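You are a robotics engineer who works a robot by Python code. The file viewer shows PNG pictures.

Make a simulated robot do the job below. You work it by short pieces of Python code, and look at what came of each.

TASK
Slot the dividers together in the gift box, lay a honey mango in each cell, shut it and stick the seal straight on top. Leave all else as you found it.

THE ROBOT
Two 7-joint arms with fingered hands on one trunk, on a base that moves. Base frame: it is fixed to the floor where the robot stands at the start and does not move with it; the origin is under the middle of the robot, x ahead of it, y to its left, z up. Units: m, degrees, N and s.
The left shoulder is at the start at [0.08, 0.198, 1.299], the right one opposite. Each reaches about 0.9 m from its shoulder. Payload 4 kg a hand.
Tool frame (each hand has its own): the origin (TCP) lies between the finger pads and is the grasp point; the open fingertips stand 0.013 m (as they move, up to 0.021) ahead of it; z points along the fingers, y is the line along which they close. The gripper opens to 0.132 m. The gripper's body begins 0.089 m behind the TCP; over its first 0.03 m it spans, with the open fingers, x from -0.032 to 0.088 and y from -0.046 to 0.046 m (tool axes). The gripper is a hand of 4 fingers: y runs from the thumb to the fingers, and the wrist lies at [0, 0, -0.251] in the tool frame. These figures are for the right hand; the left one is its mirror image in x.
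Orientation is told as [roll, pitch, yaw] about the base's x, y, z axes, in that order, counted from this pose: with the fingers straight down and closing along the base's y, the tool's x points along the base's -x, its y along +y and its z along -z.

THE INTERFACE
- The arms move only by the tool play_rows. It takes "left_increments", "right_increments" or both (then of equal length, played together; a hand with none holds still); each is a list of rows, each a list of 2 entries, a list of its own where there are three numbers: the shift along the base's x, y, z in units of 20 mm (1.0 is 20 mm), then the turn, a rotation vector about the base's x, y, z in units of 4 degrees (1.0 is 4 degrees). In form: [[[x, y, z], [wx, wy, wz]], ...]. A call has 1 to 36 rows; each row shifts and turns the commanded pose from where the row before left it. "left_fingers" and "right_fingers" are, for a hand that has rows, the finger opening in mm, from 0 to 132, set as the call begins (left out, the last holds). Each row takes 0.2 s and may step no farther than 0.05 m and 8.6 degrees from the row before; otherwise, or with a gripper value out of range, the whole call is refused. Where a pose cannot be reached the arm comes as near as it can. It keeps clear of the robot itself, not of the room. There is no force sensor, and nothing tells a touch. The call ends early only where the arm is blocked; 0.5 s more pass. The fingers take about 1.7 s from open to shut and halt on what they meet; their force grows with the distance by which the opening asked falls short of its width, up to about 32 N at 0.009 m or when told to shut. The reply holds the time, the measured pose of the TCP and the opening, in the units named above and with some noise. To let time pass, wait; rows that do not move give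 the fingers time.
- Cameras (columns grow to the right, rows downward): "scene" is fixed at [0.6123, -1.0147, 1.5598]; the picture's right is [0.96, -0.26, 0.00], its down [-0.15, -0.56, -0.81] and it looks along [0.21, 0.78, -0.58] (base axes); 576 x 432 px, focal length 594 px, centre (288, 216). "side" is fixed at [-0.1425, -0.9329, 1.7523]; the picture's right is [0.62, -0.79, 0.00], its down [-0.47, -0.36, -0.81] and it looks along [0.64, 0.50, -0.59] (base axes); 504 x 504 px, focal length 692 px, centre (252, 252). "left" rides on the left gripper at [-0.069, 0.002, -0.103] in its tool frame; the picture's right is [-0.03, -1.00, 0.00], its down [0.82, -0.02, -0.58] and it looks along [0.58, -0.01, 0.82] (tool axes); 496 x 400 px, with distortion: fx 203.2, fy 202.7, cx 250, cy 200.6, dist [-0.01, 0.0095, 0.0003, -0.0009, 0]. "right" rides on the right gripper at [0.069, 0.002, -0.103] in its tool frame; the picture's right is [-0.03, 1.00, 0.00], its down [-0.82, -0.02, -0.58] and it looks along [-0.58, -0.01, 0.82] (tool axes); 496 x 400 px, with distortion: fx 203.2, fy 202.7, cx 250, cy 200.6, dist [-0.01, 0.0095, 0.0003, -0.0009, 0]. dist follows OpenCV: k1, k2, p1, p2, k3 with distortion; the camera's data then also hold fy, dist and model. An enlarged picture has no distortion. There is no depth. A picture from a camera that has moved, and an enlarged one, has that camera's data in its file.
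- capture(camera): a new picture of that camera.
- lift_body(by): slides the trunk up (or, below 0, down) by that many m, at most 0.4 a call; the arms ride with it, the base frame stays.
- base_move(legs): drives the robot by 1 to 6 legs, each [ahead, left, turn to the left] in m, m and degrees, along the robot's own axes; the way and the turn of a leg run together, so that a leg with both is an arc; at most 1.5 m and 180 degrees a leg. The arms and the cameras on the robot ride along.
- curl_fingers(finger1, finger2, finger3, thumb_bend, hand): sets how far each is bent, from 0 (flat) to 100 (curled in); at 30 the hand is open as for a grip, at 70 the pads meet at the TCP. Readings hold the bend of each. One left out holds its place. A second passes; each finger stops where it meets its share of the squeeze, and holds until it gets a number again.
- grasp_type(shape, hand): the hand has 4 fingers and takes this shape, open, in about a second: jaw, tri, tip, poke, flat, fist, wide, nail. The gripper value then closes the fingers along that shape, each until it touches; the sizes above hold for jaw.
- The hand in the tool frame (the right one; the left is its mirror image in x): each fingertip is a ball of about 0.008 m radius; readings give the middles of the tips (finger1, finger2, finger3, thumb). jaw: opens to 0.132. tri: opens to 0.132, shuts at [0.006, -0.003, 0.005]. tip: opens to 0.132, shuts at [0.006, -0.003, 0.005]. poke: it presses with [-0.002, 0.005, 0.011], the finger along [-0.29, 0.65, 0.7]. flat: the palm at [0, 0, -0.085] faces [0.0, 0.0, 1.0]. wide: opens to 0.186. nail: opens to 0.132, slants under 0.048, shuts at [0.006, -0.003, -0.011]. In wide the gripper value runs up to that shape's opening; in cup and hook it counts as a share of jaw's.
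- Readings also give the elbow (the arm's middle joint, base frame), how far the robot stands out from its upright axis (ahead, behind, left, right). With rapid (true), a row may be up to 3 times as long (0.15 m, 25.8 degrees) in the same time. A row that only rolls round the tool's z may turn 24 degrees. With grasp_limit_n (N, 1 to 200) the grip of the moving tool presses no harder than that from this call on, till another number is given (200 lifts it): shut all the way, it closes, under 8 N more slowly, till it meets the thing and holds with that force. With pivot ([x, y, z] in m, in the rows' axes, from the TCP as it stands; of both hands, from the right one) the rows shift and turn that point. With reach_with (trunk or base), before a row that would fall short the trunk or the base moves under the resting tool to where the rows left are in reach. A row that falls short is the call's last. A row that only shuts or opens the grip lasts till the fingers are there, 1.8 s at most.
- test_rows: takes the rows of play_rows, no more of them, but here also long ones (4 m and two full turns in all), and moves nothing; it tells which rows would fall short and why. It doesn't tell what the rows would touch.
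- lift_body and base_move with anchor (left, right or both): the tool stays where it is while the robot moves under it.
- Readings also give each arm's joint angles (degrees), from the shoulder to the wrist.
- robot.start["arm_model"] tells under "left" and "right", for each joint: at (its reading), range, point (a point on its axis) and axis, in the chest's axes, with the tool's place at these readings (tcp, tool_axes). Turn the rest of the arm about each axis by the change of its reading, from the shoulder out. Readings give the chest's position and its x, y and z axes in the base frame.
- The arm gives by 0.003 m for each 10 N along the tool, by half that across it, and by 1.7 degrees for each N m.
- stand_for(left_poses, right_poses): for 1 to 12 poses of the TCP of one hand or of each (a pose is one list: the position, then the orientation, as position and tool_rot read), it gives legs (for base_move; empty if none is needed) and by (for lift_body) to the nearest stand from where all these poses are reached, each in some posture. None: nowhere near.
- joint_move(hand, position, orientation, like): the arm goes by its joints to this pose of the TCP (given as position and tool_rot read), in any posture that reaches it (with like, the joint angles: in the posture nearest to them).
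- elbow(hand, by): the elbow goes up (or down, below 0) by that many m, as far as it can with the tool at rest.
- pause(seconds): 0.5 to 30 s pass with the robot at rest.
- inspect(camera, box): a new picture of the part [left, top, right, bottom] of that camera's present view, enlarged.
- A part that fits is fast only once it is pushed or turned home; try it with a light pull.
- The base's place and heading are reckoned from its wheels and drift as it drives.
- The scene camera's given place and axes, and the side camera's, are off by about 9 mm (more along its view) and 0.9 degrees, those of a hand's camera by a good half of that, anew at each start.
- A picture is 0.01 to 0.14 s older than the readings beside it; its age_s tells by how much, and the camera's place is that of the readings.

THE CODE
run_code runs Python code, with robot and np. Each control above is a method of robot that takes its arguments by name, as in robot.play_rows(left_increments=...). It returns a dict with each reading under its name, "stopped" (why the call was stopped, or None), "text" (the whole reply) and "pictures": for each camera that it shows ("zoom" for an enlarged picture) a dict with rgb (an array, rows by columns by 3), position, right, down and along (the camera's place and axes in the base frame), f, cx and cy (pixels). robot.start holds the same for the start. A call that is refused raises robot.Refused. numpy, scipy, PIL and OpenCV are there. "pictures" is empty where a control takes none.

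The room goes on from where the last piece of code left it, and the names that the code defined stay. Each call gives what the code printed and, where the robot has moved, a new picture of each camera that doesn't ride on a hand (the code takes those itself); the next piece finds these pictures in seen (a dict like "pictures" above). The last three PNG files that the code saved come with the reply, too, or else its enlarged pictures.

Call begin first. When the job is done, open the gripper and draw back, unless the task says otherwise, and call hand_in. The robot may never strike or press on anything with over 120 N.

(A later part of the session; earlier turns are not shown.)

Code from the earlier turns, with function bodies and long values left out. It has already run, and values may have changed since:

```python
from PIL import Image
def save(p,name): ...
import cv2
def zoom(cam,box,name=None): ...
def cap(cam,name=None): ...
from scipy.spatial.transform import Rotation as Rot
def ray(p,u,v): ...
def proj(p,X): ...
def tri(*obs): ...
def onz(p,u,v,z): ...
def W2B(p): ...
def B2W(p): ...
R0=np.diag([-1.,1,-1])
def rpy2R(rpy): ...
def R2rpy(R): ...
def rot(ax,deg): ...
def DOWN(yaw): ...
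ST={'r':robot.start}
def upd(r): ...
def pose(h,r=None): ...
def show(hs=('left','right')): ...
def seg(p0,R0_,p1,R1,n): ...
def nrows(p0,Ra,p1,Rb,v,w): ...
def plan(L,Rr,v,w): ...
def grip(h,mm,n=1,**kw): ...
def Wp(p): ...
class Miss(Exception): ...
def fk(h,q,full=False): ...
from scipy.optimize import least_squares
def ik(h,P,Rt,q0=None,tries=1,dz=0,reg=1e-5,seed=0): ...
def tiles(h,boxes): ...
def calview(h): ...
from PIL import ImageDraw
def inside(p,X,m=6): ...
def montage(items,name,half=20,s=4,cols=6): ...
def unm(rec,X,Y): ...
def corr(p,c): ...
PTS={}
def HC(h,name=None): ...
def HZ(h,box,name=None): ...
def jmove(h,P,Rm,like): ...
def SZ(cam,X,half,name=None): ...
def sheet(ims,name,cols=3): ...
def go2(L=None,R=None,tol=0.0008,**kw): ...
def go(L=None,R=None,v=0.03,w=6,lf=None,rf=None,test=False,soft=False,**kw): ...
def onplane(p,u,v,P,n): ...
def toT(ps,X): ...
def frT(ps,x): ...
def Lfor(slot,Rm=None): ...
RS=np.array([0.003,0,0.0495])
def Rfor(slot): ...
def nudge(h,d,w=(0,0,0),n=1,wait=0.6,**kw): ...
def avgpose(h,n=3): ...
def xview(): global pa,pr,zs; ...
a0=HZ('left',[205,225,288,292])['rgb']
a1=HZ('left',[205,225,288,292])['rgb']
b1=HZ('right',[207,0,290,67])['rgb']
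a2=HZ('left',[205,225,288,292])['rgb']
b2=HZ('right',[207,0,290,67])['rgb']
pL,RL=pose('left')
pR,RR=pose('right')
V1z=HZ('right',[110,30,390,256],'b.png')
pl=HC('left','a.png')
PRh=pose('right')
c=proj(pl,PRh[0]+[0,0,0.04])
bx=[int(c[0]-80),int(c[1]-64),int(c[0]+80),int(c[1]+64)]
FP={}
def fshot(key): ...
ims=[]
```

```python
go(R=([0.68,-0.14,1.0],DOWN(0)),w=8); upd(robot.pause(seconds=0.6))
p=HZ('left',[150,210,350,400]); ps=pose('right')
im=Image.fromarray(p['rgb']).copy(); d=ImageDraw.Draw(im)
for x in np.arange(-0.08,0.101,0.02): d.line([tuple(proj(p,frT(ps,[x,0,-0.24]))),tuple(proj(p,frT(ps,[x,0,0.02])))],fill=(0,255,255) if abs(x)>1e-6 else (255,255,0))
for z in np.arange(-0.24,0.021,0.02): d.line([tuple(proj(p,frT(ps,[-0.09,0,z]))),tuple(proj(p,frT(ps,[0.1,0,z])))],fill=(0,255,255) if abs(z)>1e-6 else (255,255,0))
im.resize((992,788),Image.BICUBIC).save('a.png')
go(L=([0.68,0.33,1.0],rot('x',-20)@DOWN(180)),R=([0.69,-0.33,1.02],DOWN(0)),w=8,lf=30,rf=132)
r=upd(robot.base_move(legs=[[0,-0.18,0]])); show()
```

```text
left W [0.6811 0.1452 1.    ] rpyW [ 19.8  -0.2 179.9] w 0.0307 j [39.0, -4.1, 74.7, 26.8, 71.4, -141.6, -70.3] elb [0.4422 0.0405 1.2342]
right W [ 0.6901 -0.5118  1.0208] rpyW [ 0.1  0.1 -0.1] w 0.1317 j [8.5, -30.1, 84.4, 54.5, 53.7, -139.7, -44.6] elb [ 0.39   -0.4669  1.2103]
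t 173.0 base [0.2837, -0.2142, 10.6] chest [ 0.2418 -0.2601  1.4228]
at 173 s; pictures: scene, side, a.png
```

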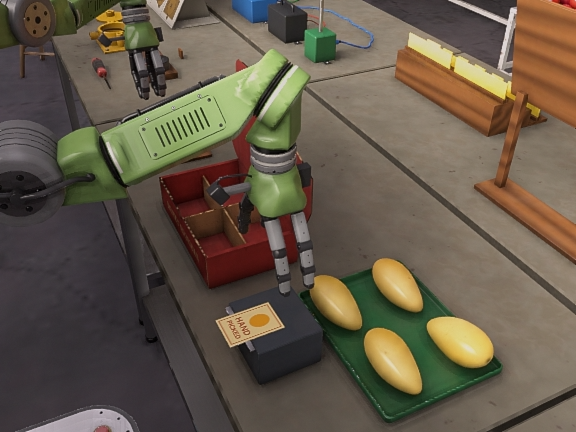

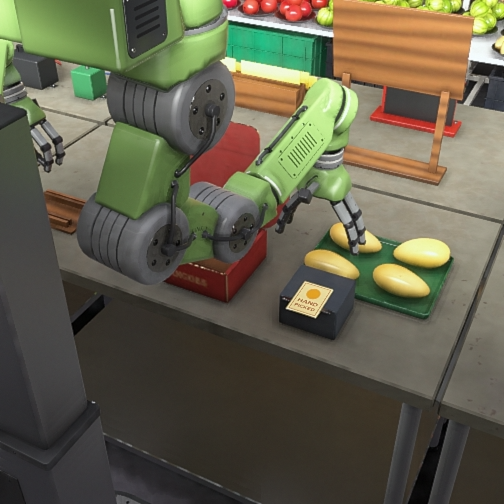

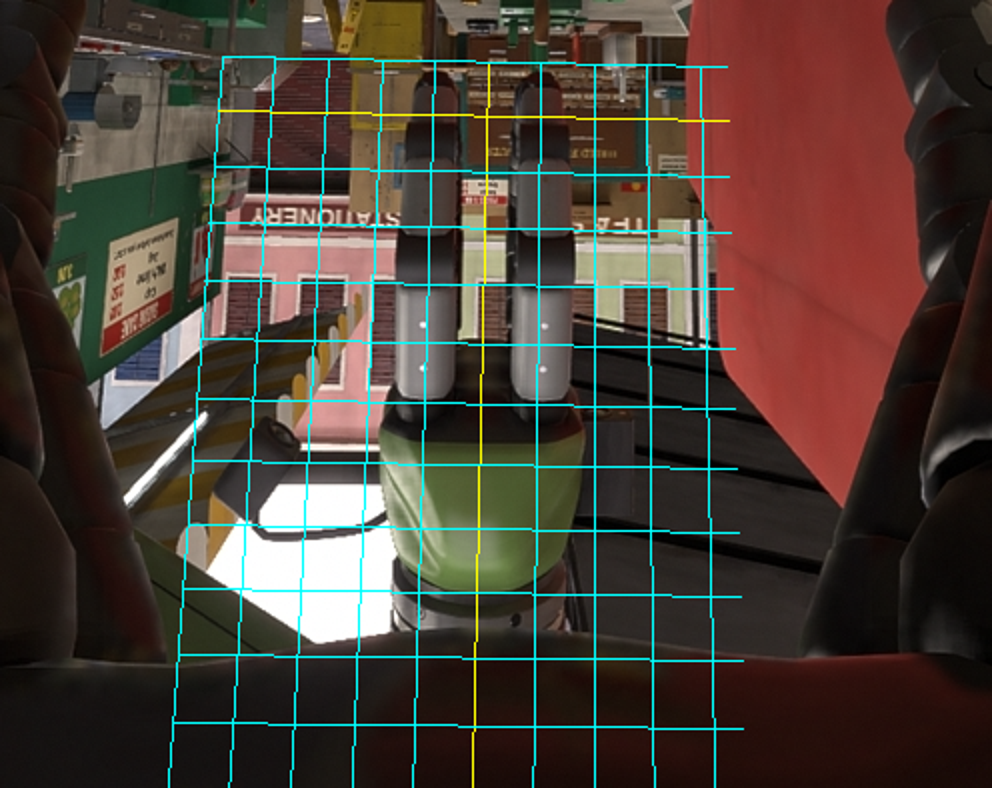

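```python
MV=[]
for P,Rm in [([0.72,-0.58,1.0],DOWN(0)),([0.84,-0.59,1.0],DOWN(0)),([0.83,-0.56,0.98],DOWN(-90)),([0.82,-0.66,0.98],DOWN(60))]:
    go(R=(P,Rm),w=8); upd(robot.pause(seconds=0.6))
    p=HC('right'); c=proj(p,[0.85,-0.59,0.85]); 
    x0=int(np.clip(c[0]-150,0,196));y0=int(np.clip(c[1]-120,0,160))
    MV.append(HZ('right',[x0,y0,x0+300,y0+240]))
sheet([m['rgb'] for m in MV],'a.png',2); show(['right'])
```

```text
OFF right [ 0.001   0.0032 -0.0019] 0.3
OFF right [-0.0018 -0.0022  0.0021] 0.2
right W [ 0.819  -0.6623  0.9803] rpyW [-0.1  0.1 59.9] w 0.1317 j [22.6, 22.9, 40.2, 35.7, 42.2, -122.4, -130.2] elb [ 0.5326 -0.5434  1.2218]
t 185.3 base [0.2837, -0.214, 10.6] chest [ 0.2404 -0.2574  1.4203]
at 185 s; pictures: scene, side, a.png
```

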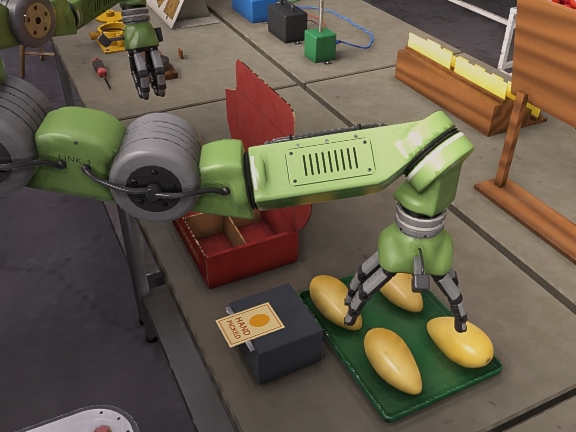

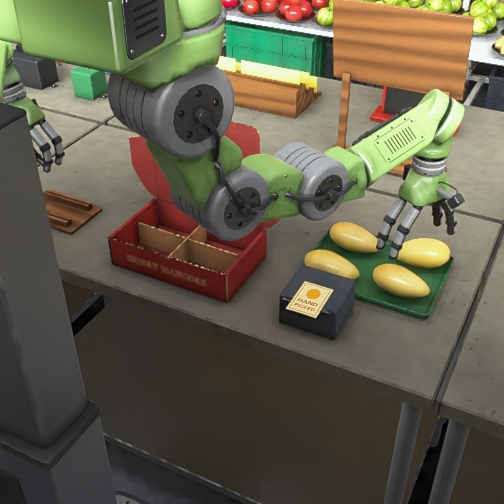

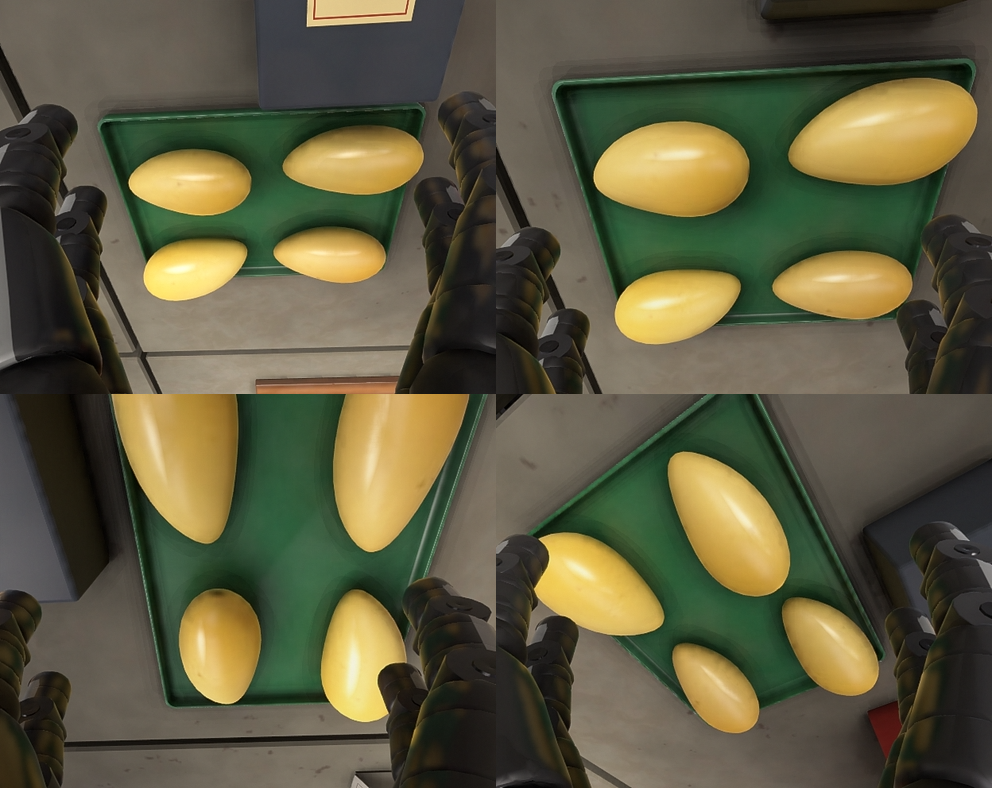

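```python
from scipy import ndimage as ndi
def ymask(p):
    im=p['rgb'].astype(float); R_,G_,B_=im[...,0],im[...,1],im[...,2]
    m=(R_>105)&(G_>70)&(R_-B_>48)&(G_>0.55*R_)&(R_>G_)
    m=ndi.binary_fill_holes(ndi.binary_opening(m,iterations=1)); return ndi.label(m)[0]
def egg(x,ns=41,nf=32):
    c=x[:3];yaw,pit,a,b,cc,k,m_,bend=x[3:11]
    t=np.linspace(0,np.pi,ns)[:,None];f=np.linspace(0,2*np.pi,nf,endpoint=False)[None,:]
    s=np.cos(t);r=np.sin(t)*(1+k*s+m_*s*s)
    P=np.stack([b*r*np.cos(f)+bend*s*s,a*s+0*f,cc*r*np.sin(f)],-1).reshape(-1,3)
    return c+P@(rot('z',yaw)@rot('x',pit)).T
def projN(p,X):
    d=X-p['position'];z=d@p['along'];return np.c_[p['cx']+p['f']*(d@p['right'])/z,p['cy']+p['f']*(d@p['down'])/z]
DIRS=np.array([[np.cos(t),np.sin(t)] for t in np.radians(np.arange(0,360,10))])
def fitm(views,x0,prior=None):
    obs=[]
    for p in views:
        lab=ymask(p);H,Wd=lab.shape;c=projN(p,egg(x0)); ok=(c[:,0]>1)&(c[:,0]<Wd-1)&(c[:,1]>1)&(c[:,1]<H-1)
        if not ok.any(): continue
        ls=lab[c[ok,1].astype(int),c[ok,0].astype(int)];ls=ls[ls>0]
        if len(ls)<20: continue
        yy,xx=np.nonzero(lab==np.bincount(ls).argmax());Q=np.c_[xx,yy]+0.5
        S=Q@DIRS.T;i=S.argmax(0);sup=S.max(0)+0.5;good=[]
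        for j,ii in enumerate(i):
            q=(Q[ii]+DIRS[j]*4).astype(int)
            good.append(0<q[0]<Wd-1 and 0<q[1]<H-1)
        obs.append((p,sup,np.array(good)))
    def f(x):
        E=egg(x);res=[((projN(p,E)@DIRS.T).max(0)-sup)[g] for p,sup,g in obs]
        pr=[(x[9]-0)/0.2,(x[10])/0.005,x[4]/8] if prior is None else list((x[5:]-prior[5:])/np.array([0.0003,0.0003,0.0003,0.01,0.01,0.0005]))+[x[4]/8]
        return np.r_[np.concatenate(res),pr]
    s=least_squares(f,x0,loss='cauchy',x_scale=[.001,.001,.001,1,1,.001,.001,.001,.03,.03,.001]); return s.x,np.median(np.abs(s.fun))
M={}
for nm,px,k in [('FR',(672-496,169),0.15),('FL',(884-496,131),0.15),('BR',(678-496,306),-0.15),('BL',(842-496,285),0.15)]:
    c=onz(MV[1],*px,0.85); x,e=fitm(MV,np.r_[c,0,0,0.055,0.027,0.025,k,0,0]); x,e=fitm(MV,x); M[nm]=x; print(nm,x,round(e,2))
ims=[]
for p in MV:
    im=p['rgb'].copy()
    for x in M.values(): cv2.polylines(im,[cv2.convexHull(projN(p,egg(x)).astype(np.int32))],True,(255,0,255),1)
    ims.append(im)
sheet(ims,'a.png',2)
print('tray',tri((MV[0],98,118),(MV[1],552-496,84)),tri((MV[0],425,103),(MV[1],976-496,58)))
print('block back corners',onz(MV[0],262,108,0.894),onz(MV[0],439,100,0.894), 'seal',onz(MV[0],306,26,0.895),onz(MV[0],411,21,0.895),PTS['bR'],PTS['bL'])
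```

```text
FR [ 0.8296 -0.6453  0.8519  5.1337  9.3286  0.0609  0.0324  0.0261  0.1965 -0.0095  0.0012] 0.77
FL [ 0.8114 -0.4969  0.8531 10.1565 10.2127  0.0608  0.0321  0.0239  0.1839 -0.0189 -0.    ] 0.5
BR [  0.9482  -0.6527   0.8526   9.5206 -11.7595   0.0602   0.0335   0.0337  -0.2024  -0.0629  -0.0034] 0.52
BL [ 0.9323 -0.5056  0.8527  6.087  11.1683  0.061   0.0323  0.0252  0.2007 -0.0309  0.0007] 0.35
tray (array([ 0.7733, -0.7236,  0.8251]), [0.0005, 0.0005]) (array([ 0.7673, -0.4308,  0.8287]), [0.0004, 0.0004])
block back corners [ 0.7395 -0.5744  0.894 ] [ 0.7377 -0.4566  0.894 ] seal [ 0.6892 -0.5476  0.895 ] [ 0.6885 -0.487   0.895 ] [ 0.6916 -0.5461  0.8951] [ 0.69   -0.4857  0.8951]
at 185 s; pictures: a.png
```

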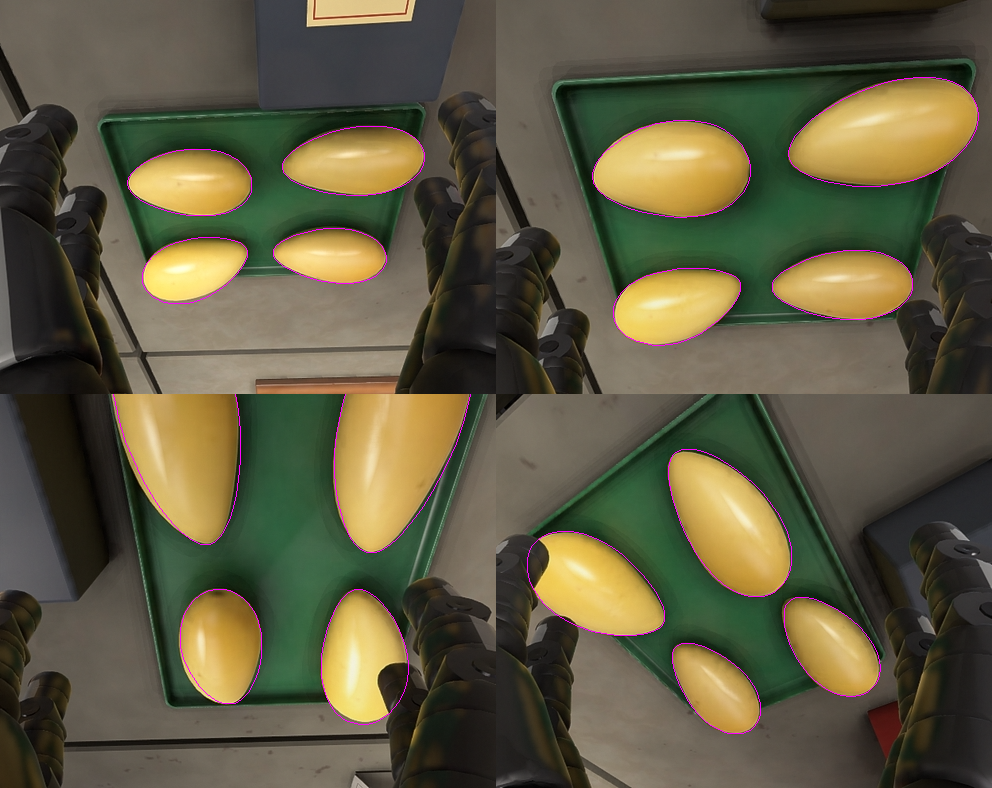

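```python
def contacts(x,ztip,lean=0):
    E=egg(x,161,96); Rm=rot('z',x[3])@rot('y',-lean)
    c=np.array([x[0],x[1],ztip]); L=(E-c)@Rm; out=[]
    for sg in(1,-1):
        for xo in(0.018,-0.018):
            d2=(L[:,0]-xo)**2+L[:,2]**2; ok=d2<0.008**2
            if not ok.any(): out.append((np.nan,np.zeros(3)));continue
            y=sg*L[ok,1]+np.sqrt(0.008**2-d2[ok]); i=y.argmax(); n=np.array([xo,sg*y[i],0])-L[ok][i]
            out.append((sg*y[i],n/0.008))
    return out
for nm in('FL','BL'):
  for z in(0.845,0.849,0.853,0.857):
    o=contacts(M[nm],z); print(nm,z,'span',round((o[0][0]+o[1][0]-o[2][0]-o[3][0])/2,4),'mid',round(sum(k[0] for k in o)/4,4),np.round(o[0][1],2),np.round(o[2][1],2))
go(R=[([0.78,-0.5,1.0],DOWN(0)),([0.70,-0.3,1.0],DOWN(0)),([0.715,-0.19,0.97],DOWN(0.9))],w=8); upd(robot.pause(seconds=0.6))
Vb=HZ('right',[60,0,440,306],'a.png')
```

```text
FL 0.845 span 0.1141 mid -0.0016 [ 0.49  0.61 -0.63] [ 0.71 -0.7   0.03]
FL 0.849 span 0.1165 mid 0.0004 [ 0.45  0.74 -0.5 ] [ 0.66 -0.7   0.25]
FL 0.853 span 0.1167 mid 0.0025 [ 0.51  0.78 -0.36] [ 0.64 -0.64  0.43]
FL 0.857 span 0.1147 mid 0.0047 [ 0.54  0.81 -0.23] [ 0.54 -0.62  0.57]
BL 0.845 span 0.1145 mid -0.0011 [ 0.4   0.69 -0.6 ] [ 0.75 -0.65  0.13]
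BL 0.849 span 0.1163 mid 0.0009 [ 0.52  0.71 -0.47] [ 0.71 -0.66  0.25]
BL 0.853 span 0.1161 mid 0.003 [ 0.5   0.82 -0.29] [ 0.63 -0.64  0.45]
BL 0.857 span 0.114 mid 0.0053 [ 0.49  0.85 -0.18] [ 0.56 -0.61  0.56]
at 191 s; pictures: scene, side, a.png
```

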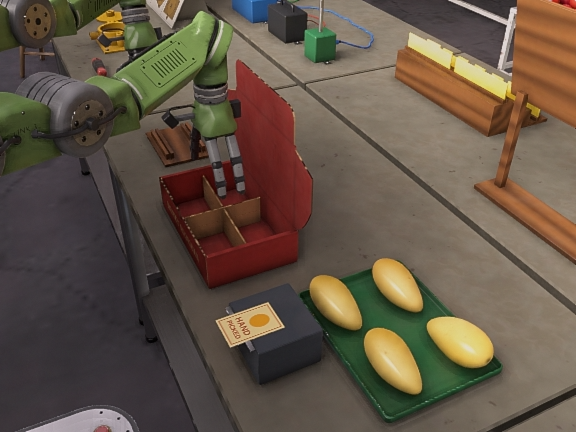

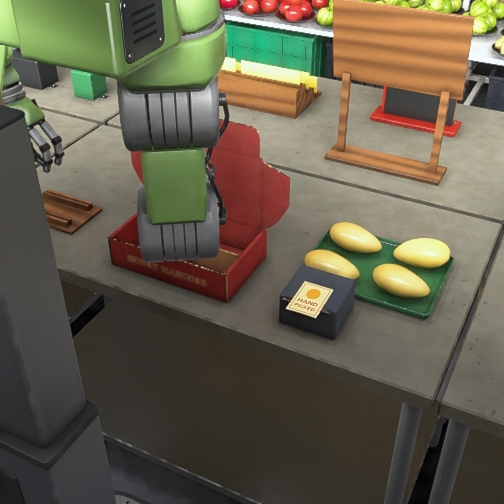

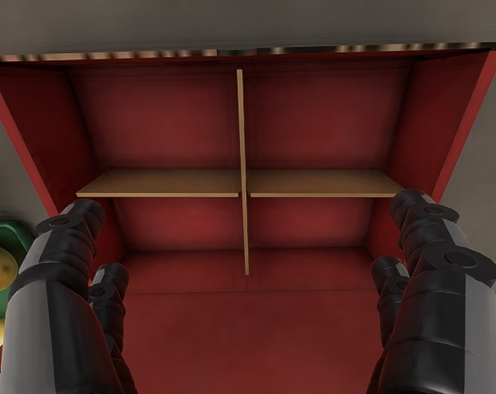

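```python
for nm,px,z in [('short front',(239.5,69),0.882),('short back',(247,275),0.882),('long R',(77,194.5),0.882),('long mid',(380,195),0.882),('cross',(244.5,195),0.882),('front wall in',(150,57),0.895),('front wall in',(350,52),0.895),('wall R in',(8,112),0.895),('wall R in',(54,207),0.895),('wall L in',(489,55),0.895),('wall L in',(431,193),0.895)]: print(nm,onz(Vb,*px,z))
cr=(onz(Vb,239.5,69,0.882)+onz(Vb,247,275,0.882))/2; print(cr)
def shift_cross(cr,d):
    Rm=DOWN(0.9)
    go(R=([cr[0]-0.003,cr[1],0.93],Rm),rf=20); grip('right',20)
    go2(R=([cr[0],cr[1],0.895],Rm),v=0.01); go(R=([cr[0],cr[1],0.879],Rm),v=0.006)
    grip('right',0,grasp_limit_n=6); p0=pose('right')[0]
    nudge('right',d,n=max(2,int(np.linalg.norm(d)/0.002))); print('moved',pose('right')[0]-p0)
    grip('right',16); nudge('right',[0,0,0.03],n=4,wait=0)
shift_cross(cr,[0.002,-0.008,0])
go(R=([0.715,-0.19,0.97],DOWN(0.9)),rf=132); upd(robot.pause(seconds=1.2))
Vb=HZ('right',[60,0,440,306],'a.png')
```

```text
short front [ 0.641  -0.1925  0.882 ]
short back [ 0.8009 -0.1901  0.882 ]
long R [ 0.7182 -0.3209  0.882 ]
long mid [ 0.7224 -0.0846  0.882 ]
cross [ 0.7207 -0.191   0.882 ]
front wall in [ 0.6352 -0.2416  0.895 ]
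front wall in [ 0.6344 -0.1314  0.895 ]
wall R in [ 0.6606 -0.3336  0.895 ]
wall R in [ 0.7226 -0.3329  0.895 ]
wall L in [ 0.6366 -0.0537  0.895 ]
wall L in [ 0.7163 -0.0545  0.895 ]
[ 0.7209 -0.1913  0.882 ]
OFF right [-0.0014 -0.0013 -0.003 ] 0.3
moved [ 0.0014 -0.0101 -0.0002]
at 204 s; pictures: scene, side, a.png
```

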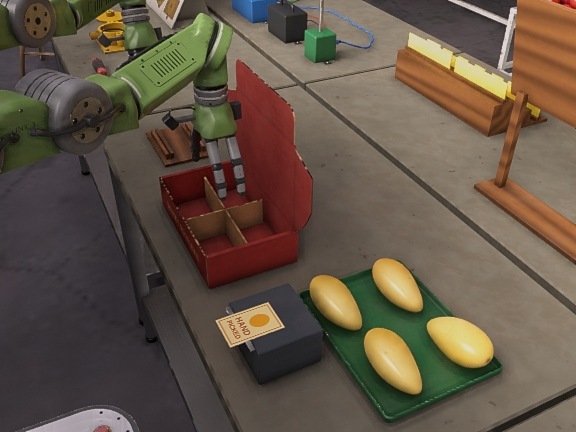

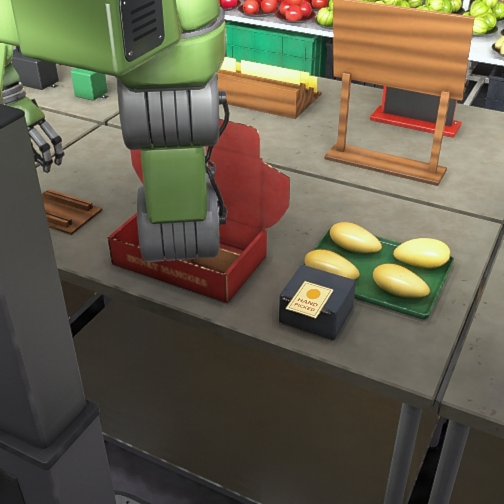

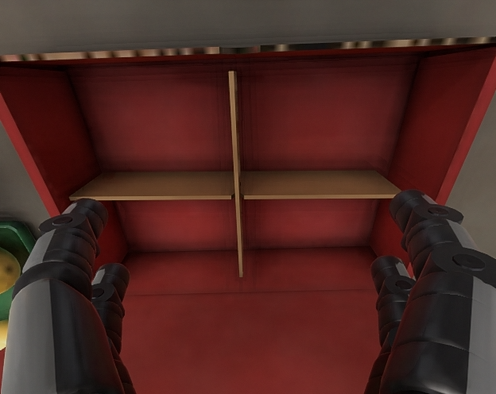

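```python
for nm,px,z in [('short front',(232,71),0.882),('short back',(241,277),0.882),('long R',(70,197),0.882),('long mid',(380,196),0.882),('front wall in',(150,56),0.895),('front wall in',(350,50),0.895),('wall R in',(8,112),0.895),('wall R in',(56,207),0.895),('wall L in',(494,60),0.895),('wall L in',(434,193),0.895)]: print(nm,onz(Vb,*px,z))
def mgrasp(x,lean,ztip=0.851):
    Rm=rot('z',x[3])@rot('y',-lean)@R0
    tip=np.array([x[0],x[1],ztip])+rot('z',x[3])@np.array([0,0.0015*np.sign(x[8]),0])
    return tip-Rm@np.array([0,0,0.005]),Rm
P,Rm=mgrasp(M['BL'],12); print(P)
go(R=[([0.72,-0.45,0.99],DOWN(0)),([0.80,-0.52,0.98],Rm),(P+[0,0,0.07],Rm),(P,Rm)],test=True)
```

```text
short front [ 0.6429 -0.1998  0.882 ]
short back [ 0.8027 -0.1995  0.882 ]
long R [ 0.7197 -0.3292  0.882 ]
long mid [ 0.7237 -0.0891  0.882 ]
front wall in [ 0.6356 -0.2434  0.895 ]
front wall in [ 0.6349 -0.1352  0.895 ]
wall R in [ 0.6605 -0.3349  0.895 ]
wall R in [ 0.7221 -0.3334  0.895 ]
wall L in [ 0.6407 -0.055   0.895 ]
wall L in [ 0.7168 -0.0577  0.895 ]
[ 0.9311 -0.5043  0.8559]
every row is in reach
at 204 s; pictures: scene, side
```

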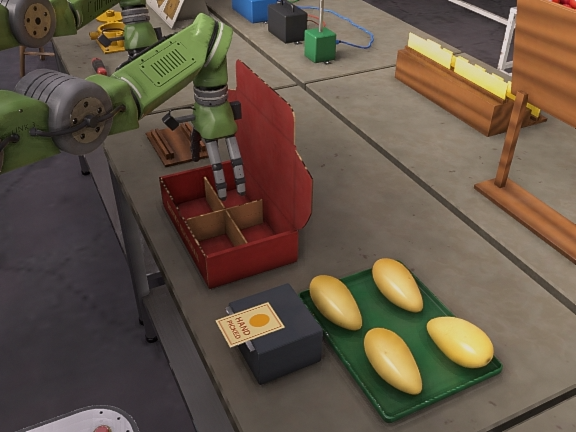

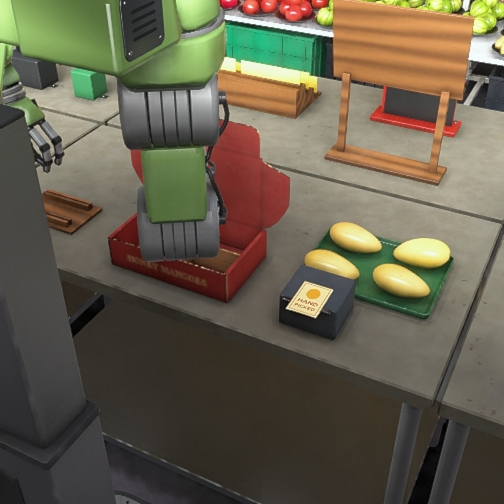

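```python
go(R=[([0.71,-0.53,0.99],DOWN(0)),([0.85,-0.53,0.98],Rm),(P+[0,0,0.06],Rm)],rf=124,v=0.035)
upd(robot.pause(seconds=0.6))
def overlay(p,xs,name):
    im=p['rgb'].copy()
    for x in xs: cv2.polylines(im,[cv2.convexHull(projN(p,egg(x)).astype(np.int32))],True,(255,0,255),1)
    Image.fromarray(im).save(name)
p=HZ('right',[90,40,410,298]); overlay(p,[M['BL']],'a.png')
go2(R=(P,Rm),v=0.01,tol=0.0015); upd(robot.pause(seconds=0.6)); show(['right'])
p=HZ('right',[90,40,410,298]); overlay(p,[M['BL']],'b.png'); SZ('scene',M['BL'][:3]+[0,0,0.02],55,'c.png')
```

```text
OFF right [0.0024 0.0023 0.0014] 0.4
OFF right [-0.0026 -0.0007  0.0017] 0.4
right W [ 0.9306 -0.5052  0.8538] rpyW [ -0.  -11.7   6.4] w 0.1234 j [5.8, 49.7, 5.8, 14.3, 21.6, -68.2, -84.6] elb [ 0.6037 -0.4845  1.239 ]
t 213.9 base [0.2837, -0.214, 10.6] chest [ 0.2422 -0.2575  1.4164]
at 214 s; pictures: scene, side, a.png, b.png, c.png
```

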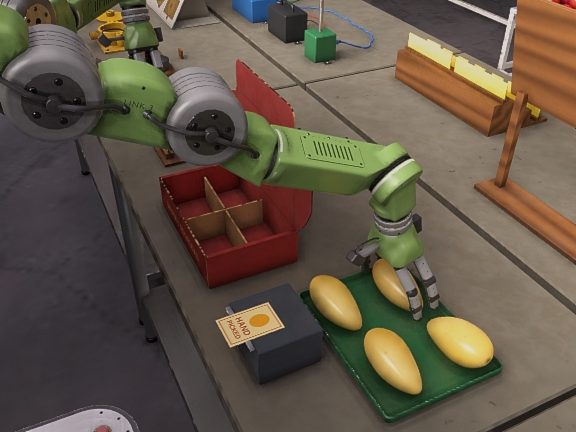

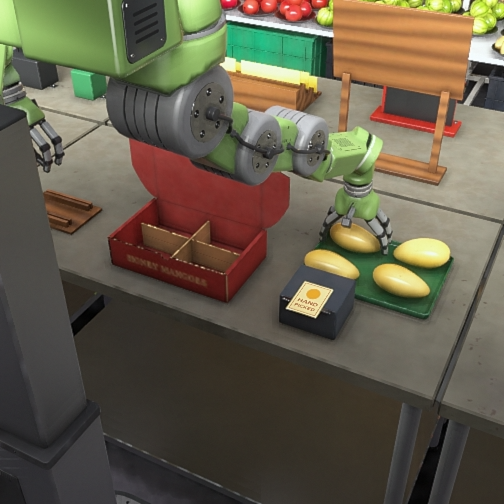

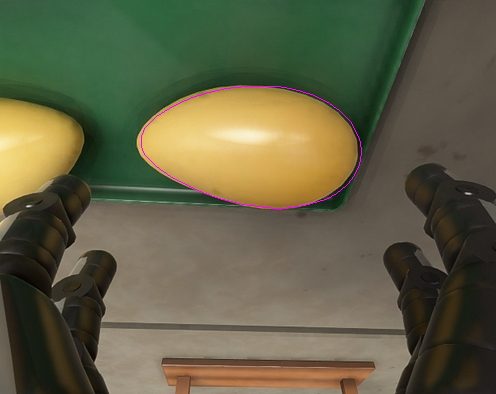

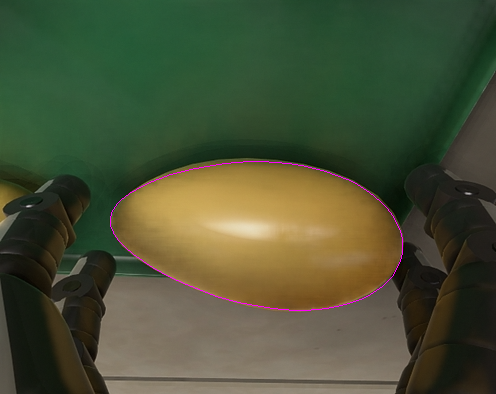

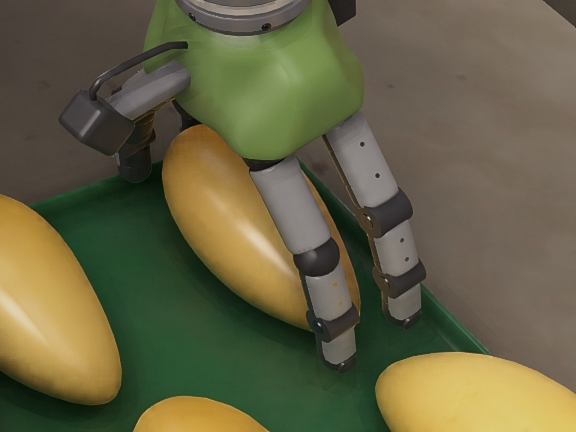

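```python
r=grip('right',0,grasp_limit_n=10); print(r['right_gripper_width'],r['right_bend'],r['right_fingertips']); r=upd(robot.pause(seconds=0.5)); print(r['right_gripper_width'],r['right_bend'],r['right_fingertips'])
Pg=pose('right'); a0=HZ('right',[90,40,410,298]); b0=SZ('scene',M['BL'][:3]+[0,0,0.02],55)
nudge('right',[0,0,0.03],n=5); r=ST['r']; print(r['right_gripper_width'],r['right_bend'],r['right_fingertips'])
a1=HZ('right',[90,40,410,298]); b1=SZ('scene',M['BL'][:3]+[0,0,0.02],55)
sheet([a0['rgb'],a1['rgb'],b0['rgb'],b1['rgb']],'a.png',2)
```

```text
0.0923 [42.0, 40.0, 46.0, 42.0] [[0.0183, 0.054, 0.0049], [-0.0179, 0.0576, 0.005], [-0.0179, -0.0485, 0.0049], [0.0186, -0.0562, 0.0049]]
0.0911 [42.0, 39.0, 47.0, 42.0] [[0.0183, 0.054, 0.0049], [-0.0179, 0.0576, 0.005], [-0.0184, -0.0457, 0.0048], [0.0186, -0.0562, 0.0049]]
0.0611 [52.0, 50.0, 60.0, 50.0] [[0.0179, 0.0369, 0.005], [-0.018, 0.0396, 0.0057], [-0.0183, -0.0254, 0.0042], [0.018, -0.0424, 0.005]]
at 219 s; pictures: scene, side, a.png
```

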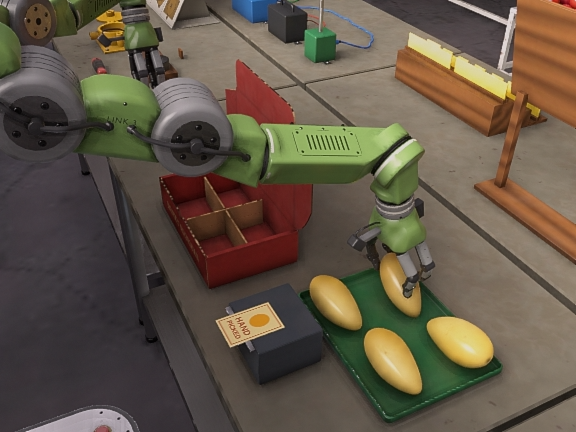

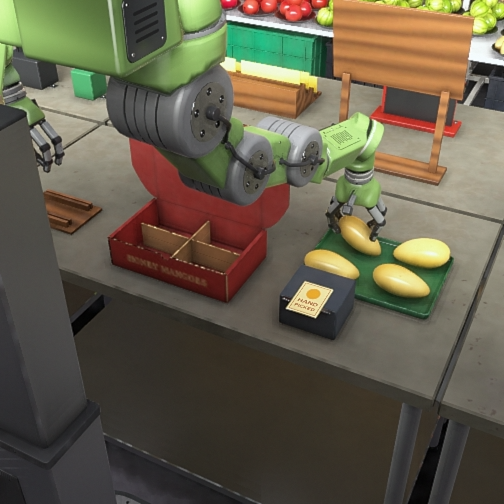

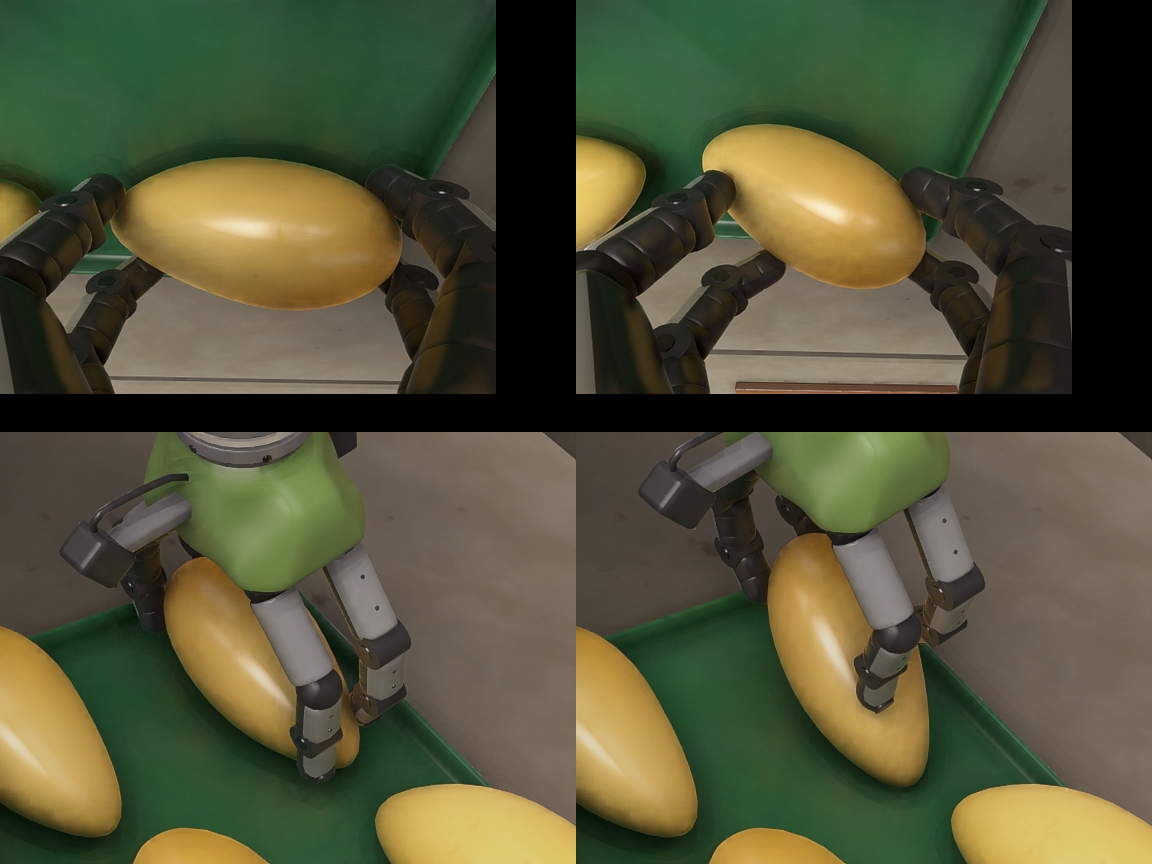

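```python
for i in range(3):
    r=upd(robot.pause(seconds=1)); print(r['right_gripper_width'],r['right_bend'],r['right_fingertips'])
a2=HZ('right',[90,40,410,298]); b2=SZ('scene',M['BL'][:3]+[0,0,0.02],55); c2=SZ('side',M['BL'][:3]+[0,0,0.02],45)
sheet([a2['rgb'],b2['rgb'],c2['rgb']],'a.png',3)
```

```text
0.0609 [53.0, 50.0, 59.0, 50.0] [[0.0179, 0.0369, 0.005], [-0.018, 0.0396, 0.0057], [-0.0183, -0.0254, 0.0042], [0.0175, -0.0418, 0.0038]]
0.0608 [53.0, 50.0, 59.0, 50.0] [[0.0179, 0.0369, 0.005], [-0.018, 0.0396, 0.0057], [-0.0183, -0.0254, 0.0042], [0.0175, -0.0418, 0.0038]]
0.0606 [53.0, 51.0, 59.0, 50.0] [[0.0179, 0.0369, 0.005], [-0.018, 0.0396, 0.0057], [-0.0183, -0.0254, 0.0042], [0.0175, -0.0418, 0.0038]]
at 222 s; pictures: scene, side, a.png
```

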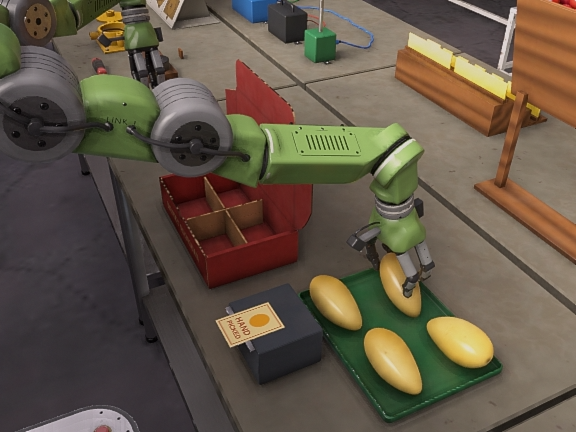

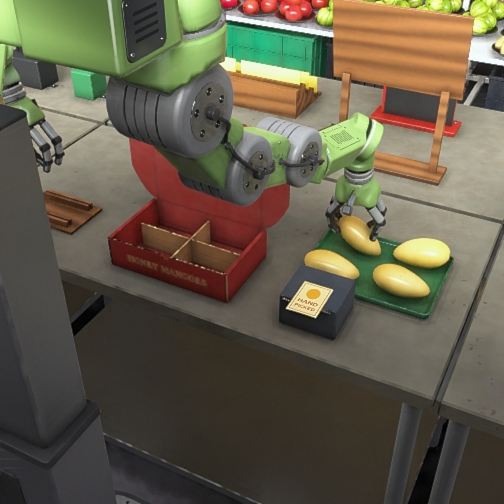

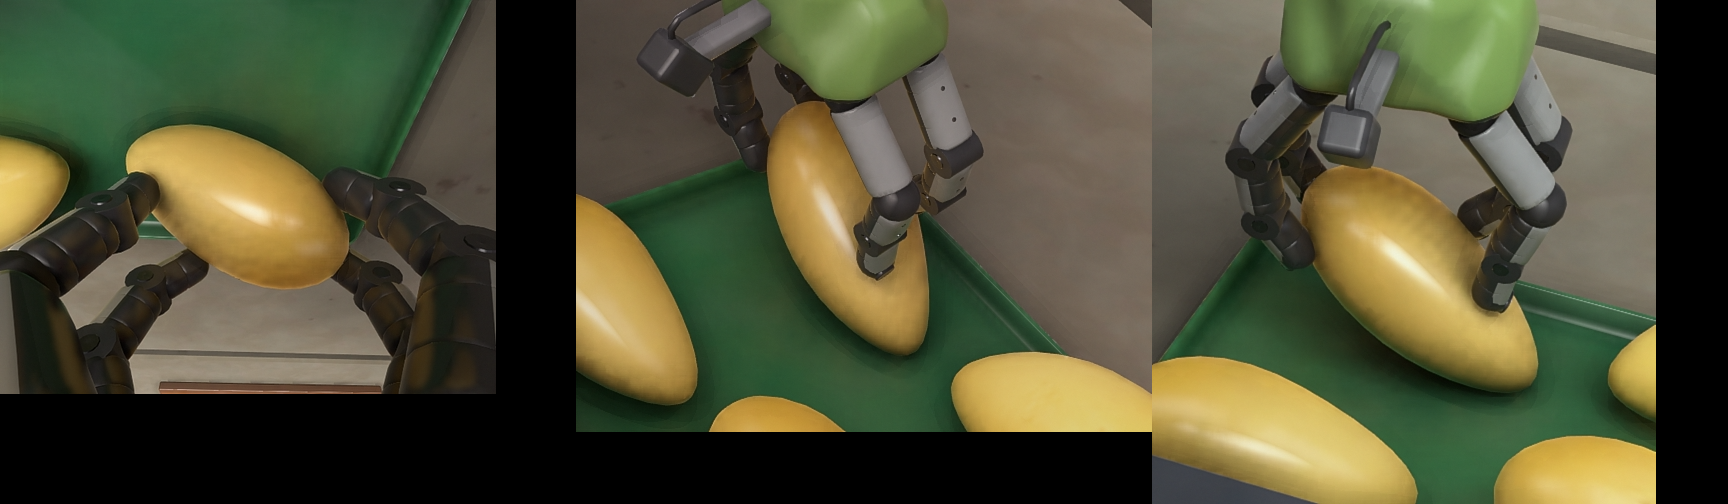

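```python
ims=[]
for mm,dz in ((72,-0.005),(84,-0.007),(96,-0.007),(108,-0.005),(124,0)):
    r=nudge('right',[0,0,dz],n=3,wait=0.5,right_fingers=mm); print(mm,r['right_gripper_width'],r['right_bend'])
    ims.append(SZ('side',M['BL'][:3]+[0,0,0.02],45)['rgb'])
upd(robot.pause(seconds=1.5))
sheet(ims,'a.png',3)
p1=HZ('right',[90,40,410,298])
nudge('right',[0,0,0.06],n=4); p2=HZ('right',[90,40,410,298])
nudge('right',[-0.06,0,0.02],n=4); p3=HZ('right',[90,40,410,298])
x,e=fitm([p1,p2,p3],M['BL'],prior=M['BL']); print(x,e,M['BL']); M['BL']=x; overlay(p3,[x,M['BR'],M['FL']],'b.png'); show(['right'])
```

```text
72 0.0708 [48.0, 47.0, 54.0, 48.0]
84 0.0841 [45.0, 44.0, 45.0, 44.0]
96 0.0962 [41.0, 41.0, 41.0, 41.0]
108 0.108 [37.0, 38.0, 38.0, 37.0]
124 0.1237 [33.0, 32.0, 32.0, 33.0]
[ 0.9285 -0.5116  0.8507 13.5471  8.5664  0.0609  0.0333  0.0254  0.1628  0.0143  0.0006] 0.7843065893454764 [ 0.9323 -0.5056  0.8527  6.087  11.1683  0.061   0.0323  0.0252  0.2007 -0.0309  0.0007]
right W [ 0.8713 -0.5046  0.9404] rpyW [  0.  -12.    6.4] w 0.1237 j [6.4, 10.2, 50.7, 31.9, 32.1, -97.1, -73.3] elb [ 0.5127 -0.4769  1.209 ]
t 235.8 base [0.2837, -0.214, 10.6] chest [ 0.2424 -0.2574  1.4238]
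at 236 s; pictures: scene, side, a.png, b.png
```

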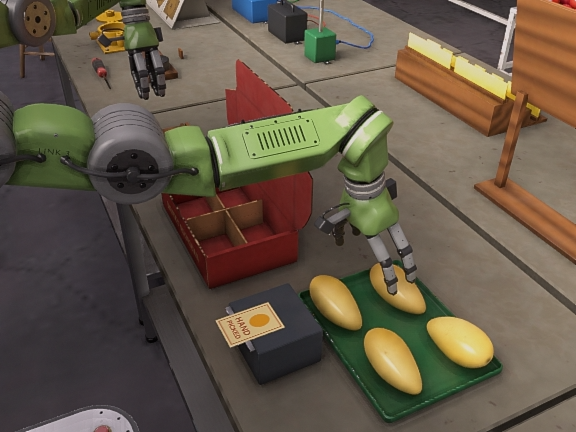

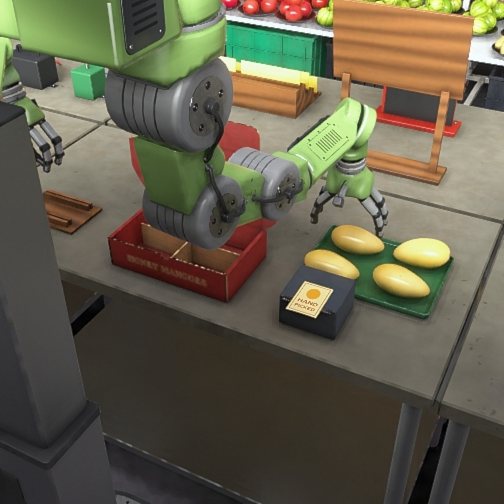

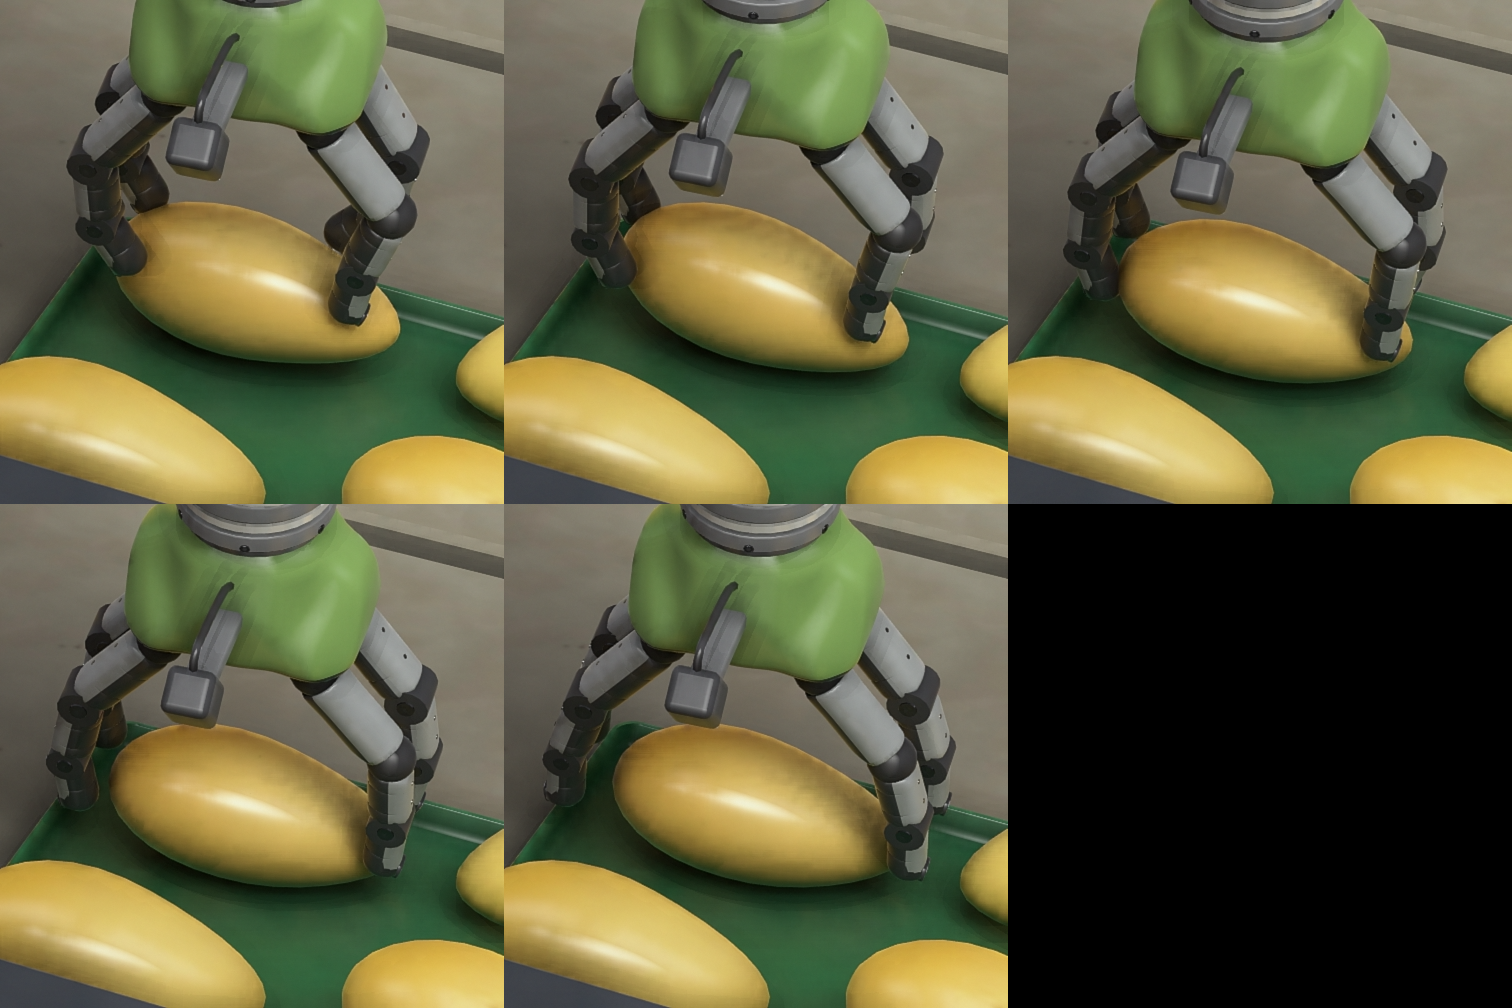

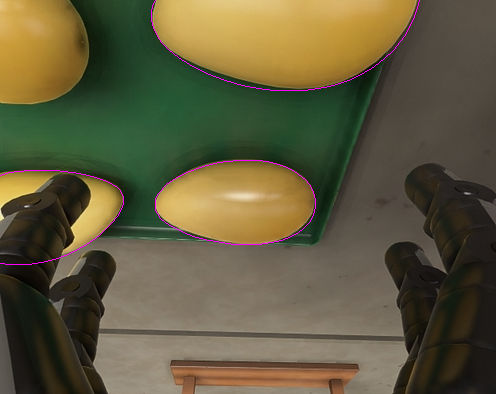

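```python
upd(robot.lift_body(by=-0.07,anchor='both')); show()
def settle(h,P,Rm,tol=0.001,n=3):
    for i in range(n):
        upd(robot.pause(seconds=0.5)); p,Rn=pose(h); e=np.array(P)-p; w=Rot.from_matrix(Rm@Rn.T).as_rotvec(degrees=True)
        if np.linalg.norm(e)<tol and np.linalg.norm(w)<0.6: break
        nudge(h,e*0.85,w*0.85 if np.linalg.norm(w)>0.4 else (0,0,0),n=2,wait=0)
    else: upd(robot.pause(seconds=0.5))
    return pose(h)[0]-P
P,Rm=mgrasp(M['BL'],3,0.837)
go(R=(P+[0,0,0.06],Rm),rf=118); go(R=(P+[0,0,0.008],Rm),v=0.01); print(settle('right',P+[0,0,0.004],Rm)); nudge('right',[0,0,-0.004],n=2); show(['right'])
p=HZ('right',[90,90,410,348]); overlay(p,[M['BL']],'a.png'); SZ('side',M['BL'][:3]+[0,0,0.02],45,'b.png'); SZ('scene',M['BL'][:3]+[0,0,0.02],55,'c.png')
```

```text
left W [0.6812 0.1493 1.0015] rpyW [ 20.   -0.2 179.8] w 0.0307 j [39.1, -4.4, 78.0, 26.3, 75.5, -146.5, -65.7] elb [0.4407 0.0392 1.2244]
right W [ 0.8708 -0.5055  0.9414] rpyW [  0.  -12.    6.4] w 0.1237 j [6.4, 9.9, 50.8, 36.6, 34.8, -103.2, -70.3] elb [ 0.5119 -0.4734  1.1845]
t 238.2 base [0.2837, -0.214, 10.6] chest [ 0.2425 -0.2577  1.401 ]
right hand out of reach, approached as far as the arm can: row 2 (row 2: the arm is stretched; short by 0.01 m and 0.0 degrees)
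OFF right [-0.0011  0.0004  0.0446] 0.3
left W [0.6812 0.1493 1.0015] rpyW [ 20.   -0.2 179.7] w 0.0307 j [39.2, -4.6, 78.2, 26.4, 75.6, -146.6, -65.8] elb [0.4438 0.0373 1.2224]
right W [ 0.9268 -0.5098  0.8946] rpyW [-0.3 -3.1 13.7] w 0.1166 j [5.6, 62.8, -4.7, 15.7, 24.9, -83.8, -85.2] elb [ 0.6283 -0.4858  1.2685]
t 240.6 base [0.2837, -0.214, 10.6] chest [ 0.2427 -0.2579  1.4019]
Traceback (most recent call last):
  File "code59", line 11, in <module>
    go(R=(P+[0,0,0.06],Rm),rf=118); go(R=(P+[0,0,0.008],Rm),v=0.01); print(settle('right',P+[0,0,0.004],Rm)); nudge('right',[0,0,-0.004],n=2); show(['right'])
                                    ~~^^^^^^^^^^^^^^^^^^^^^^^^^^^^^
  File "code25", line 31, in go
    if (bad or r.get('stopped')) and not soft: show(); raise Miss('move missed')
                                                       ^^^^^^^^^^^^^^^^^^^^^^^^^
Miss: move missed
at 241 s; pictures: scene, side
```

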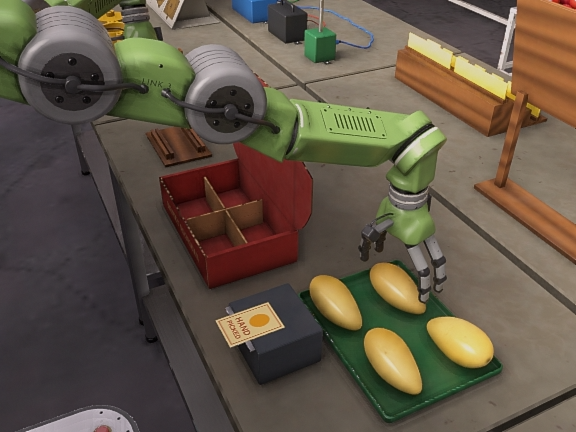

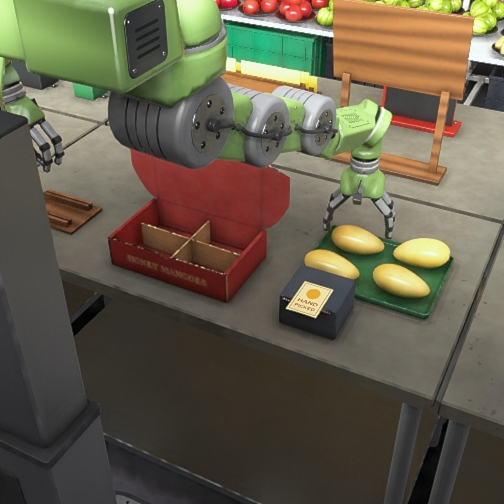

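```python
r=upd(robot.lift_body(by=-0.07,anchor='right')); print([l for l in r['text'].split('\n') if not l.startswith(('t:','left_','right_','robot x','stands out','chest '))]); show()
go(R=(P+[0,0,0.008],Rm),v=0.01); print(settle('right',P+[0,0,0.004],Rm)); nudge('right',[0,0,-0.004],n=2); show(['right'])
p=HZ('right',[90,90,410,348]); overlay(p,[M['BL']],'a.png'); SZ('side',M['BL'][:3]+[0,0,0.02],45,'b.png'); SZ('scene',M['BL'][:3]+[0,0,0.02],55,'c.png')
```

```text
['right hand out of reach, approached as far as the arm can: row 1', 'trunk travel left (down, up): [-0.807, 0.033]']
left W [0.681  0.1486 0.9813] rpyW [ 20.   -0.2 179.7] w 0.0307 j [39.1, -4.0, 73.4, 30.3, 74.8, -145.7, -66.5] elb [0.4415 0.0411 1.2063]
right W [ 0.9268 -0.5094  0.8963] rpyW [-0.3 -3.1 13.7] w 0.1166 j [5.6, 58.6, -1.8, 21.1, 26.9, -89.0, -83.2] elb [ 0.6205 -0.4849  1.2491]
t 242.6 base [0.2837, -0.214, 10.6] chest [ 0.2414 -0.258   1.3974]
right hand out of reach, approached as far as the arm can: row 2 (row 2: the arm is stretched; short by 0.01 m and 0.0 degrees)
OFF right [-0.0011  0.      0.0381] 0.3
left W [0.6811 0.1486 0.9813] rpyW [ 20.   -0.2 179.7] w 0.0307 j [39.1, -4.0, 73.4, 30.3, 74.8, -145.7, -66.5] elb [0.4415 0.0411 1.2063]
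right W [ 0.9268 -0.5102  0.8881] rpyW [-0.3 -3.1 13.7] w 0.1166 j [5.6, 63.4, -7.7, 18.7, 25.2, -84.4, -85.1] elb [ 0.627  -0.4838  1.2578]
t 243.3 base [0.2837, -0.214, 10.6] chest [ 0.2415 -0.2579  1.3974]
Traceback (most recent call last):
  File "code60", line 3, in <module>
    go(R=(P+[0,0,0.008],Rm),v=0.01); print(settle('right',P+[0,0,0.004],Rm)); nudge('right',[0,0,-0.004],n=2); show(['right'])
    ~~^^^^^^^^^^^^^^^^^^^^^^^^^^^^^
  File "code25", line 31, in go
    if (bad or r.get('stopped')) and not soft: show(); raise Miss('move missed')
                                                       ^^^^^^^^^^^^^^^^^^^^^^^^^
Miss: move missed
at 243 s; pictures: scene, side
```

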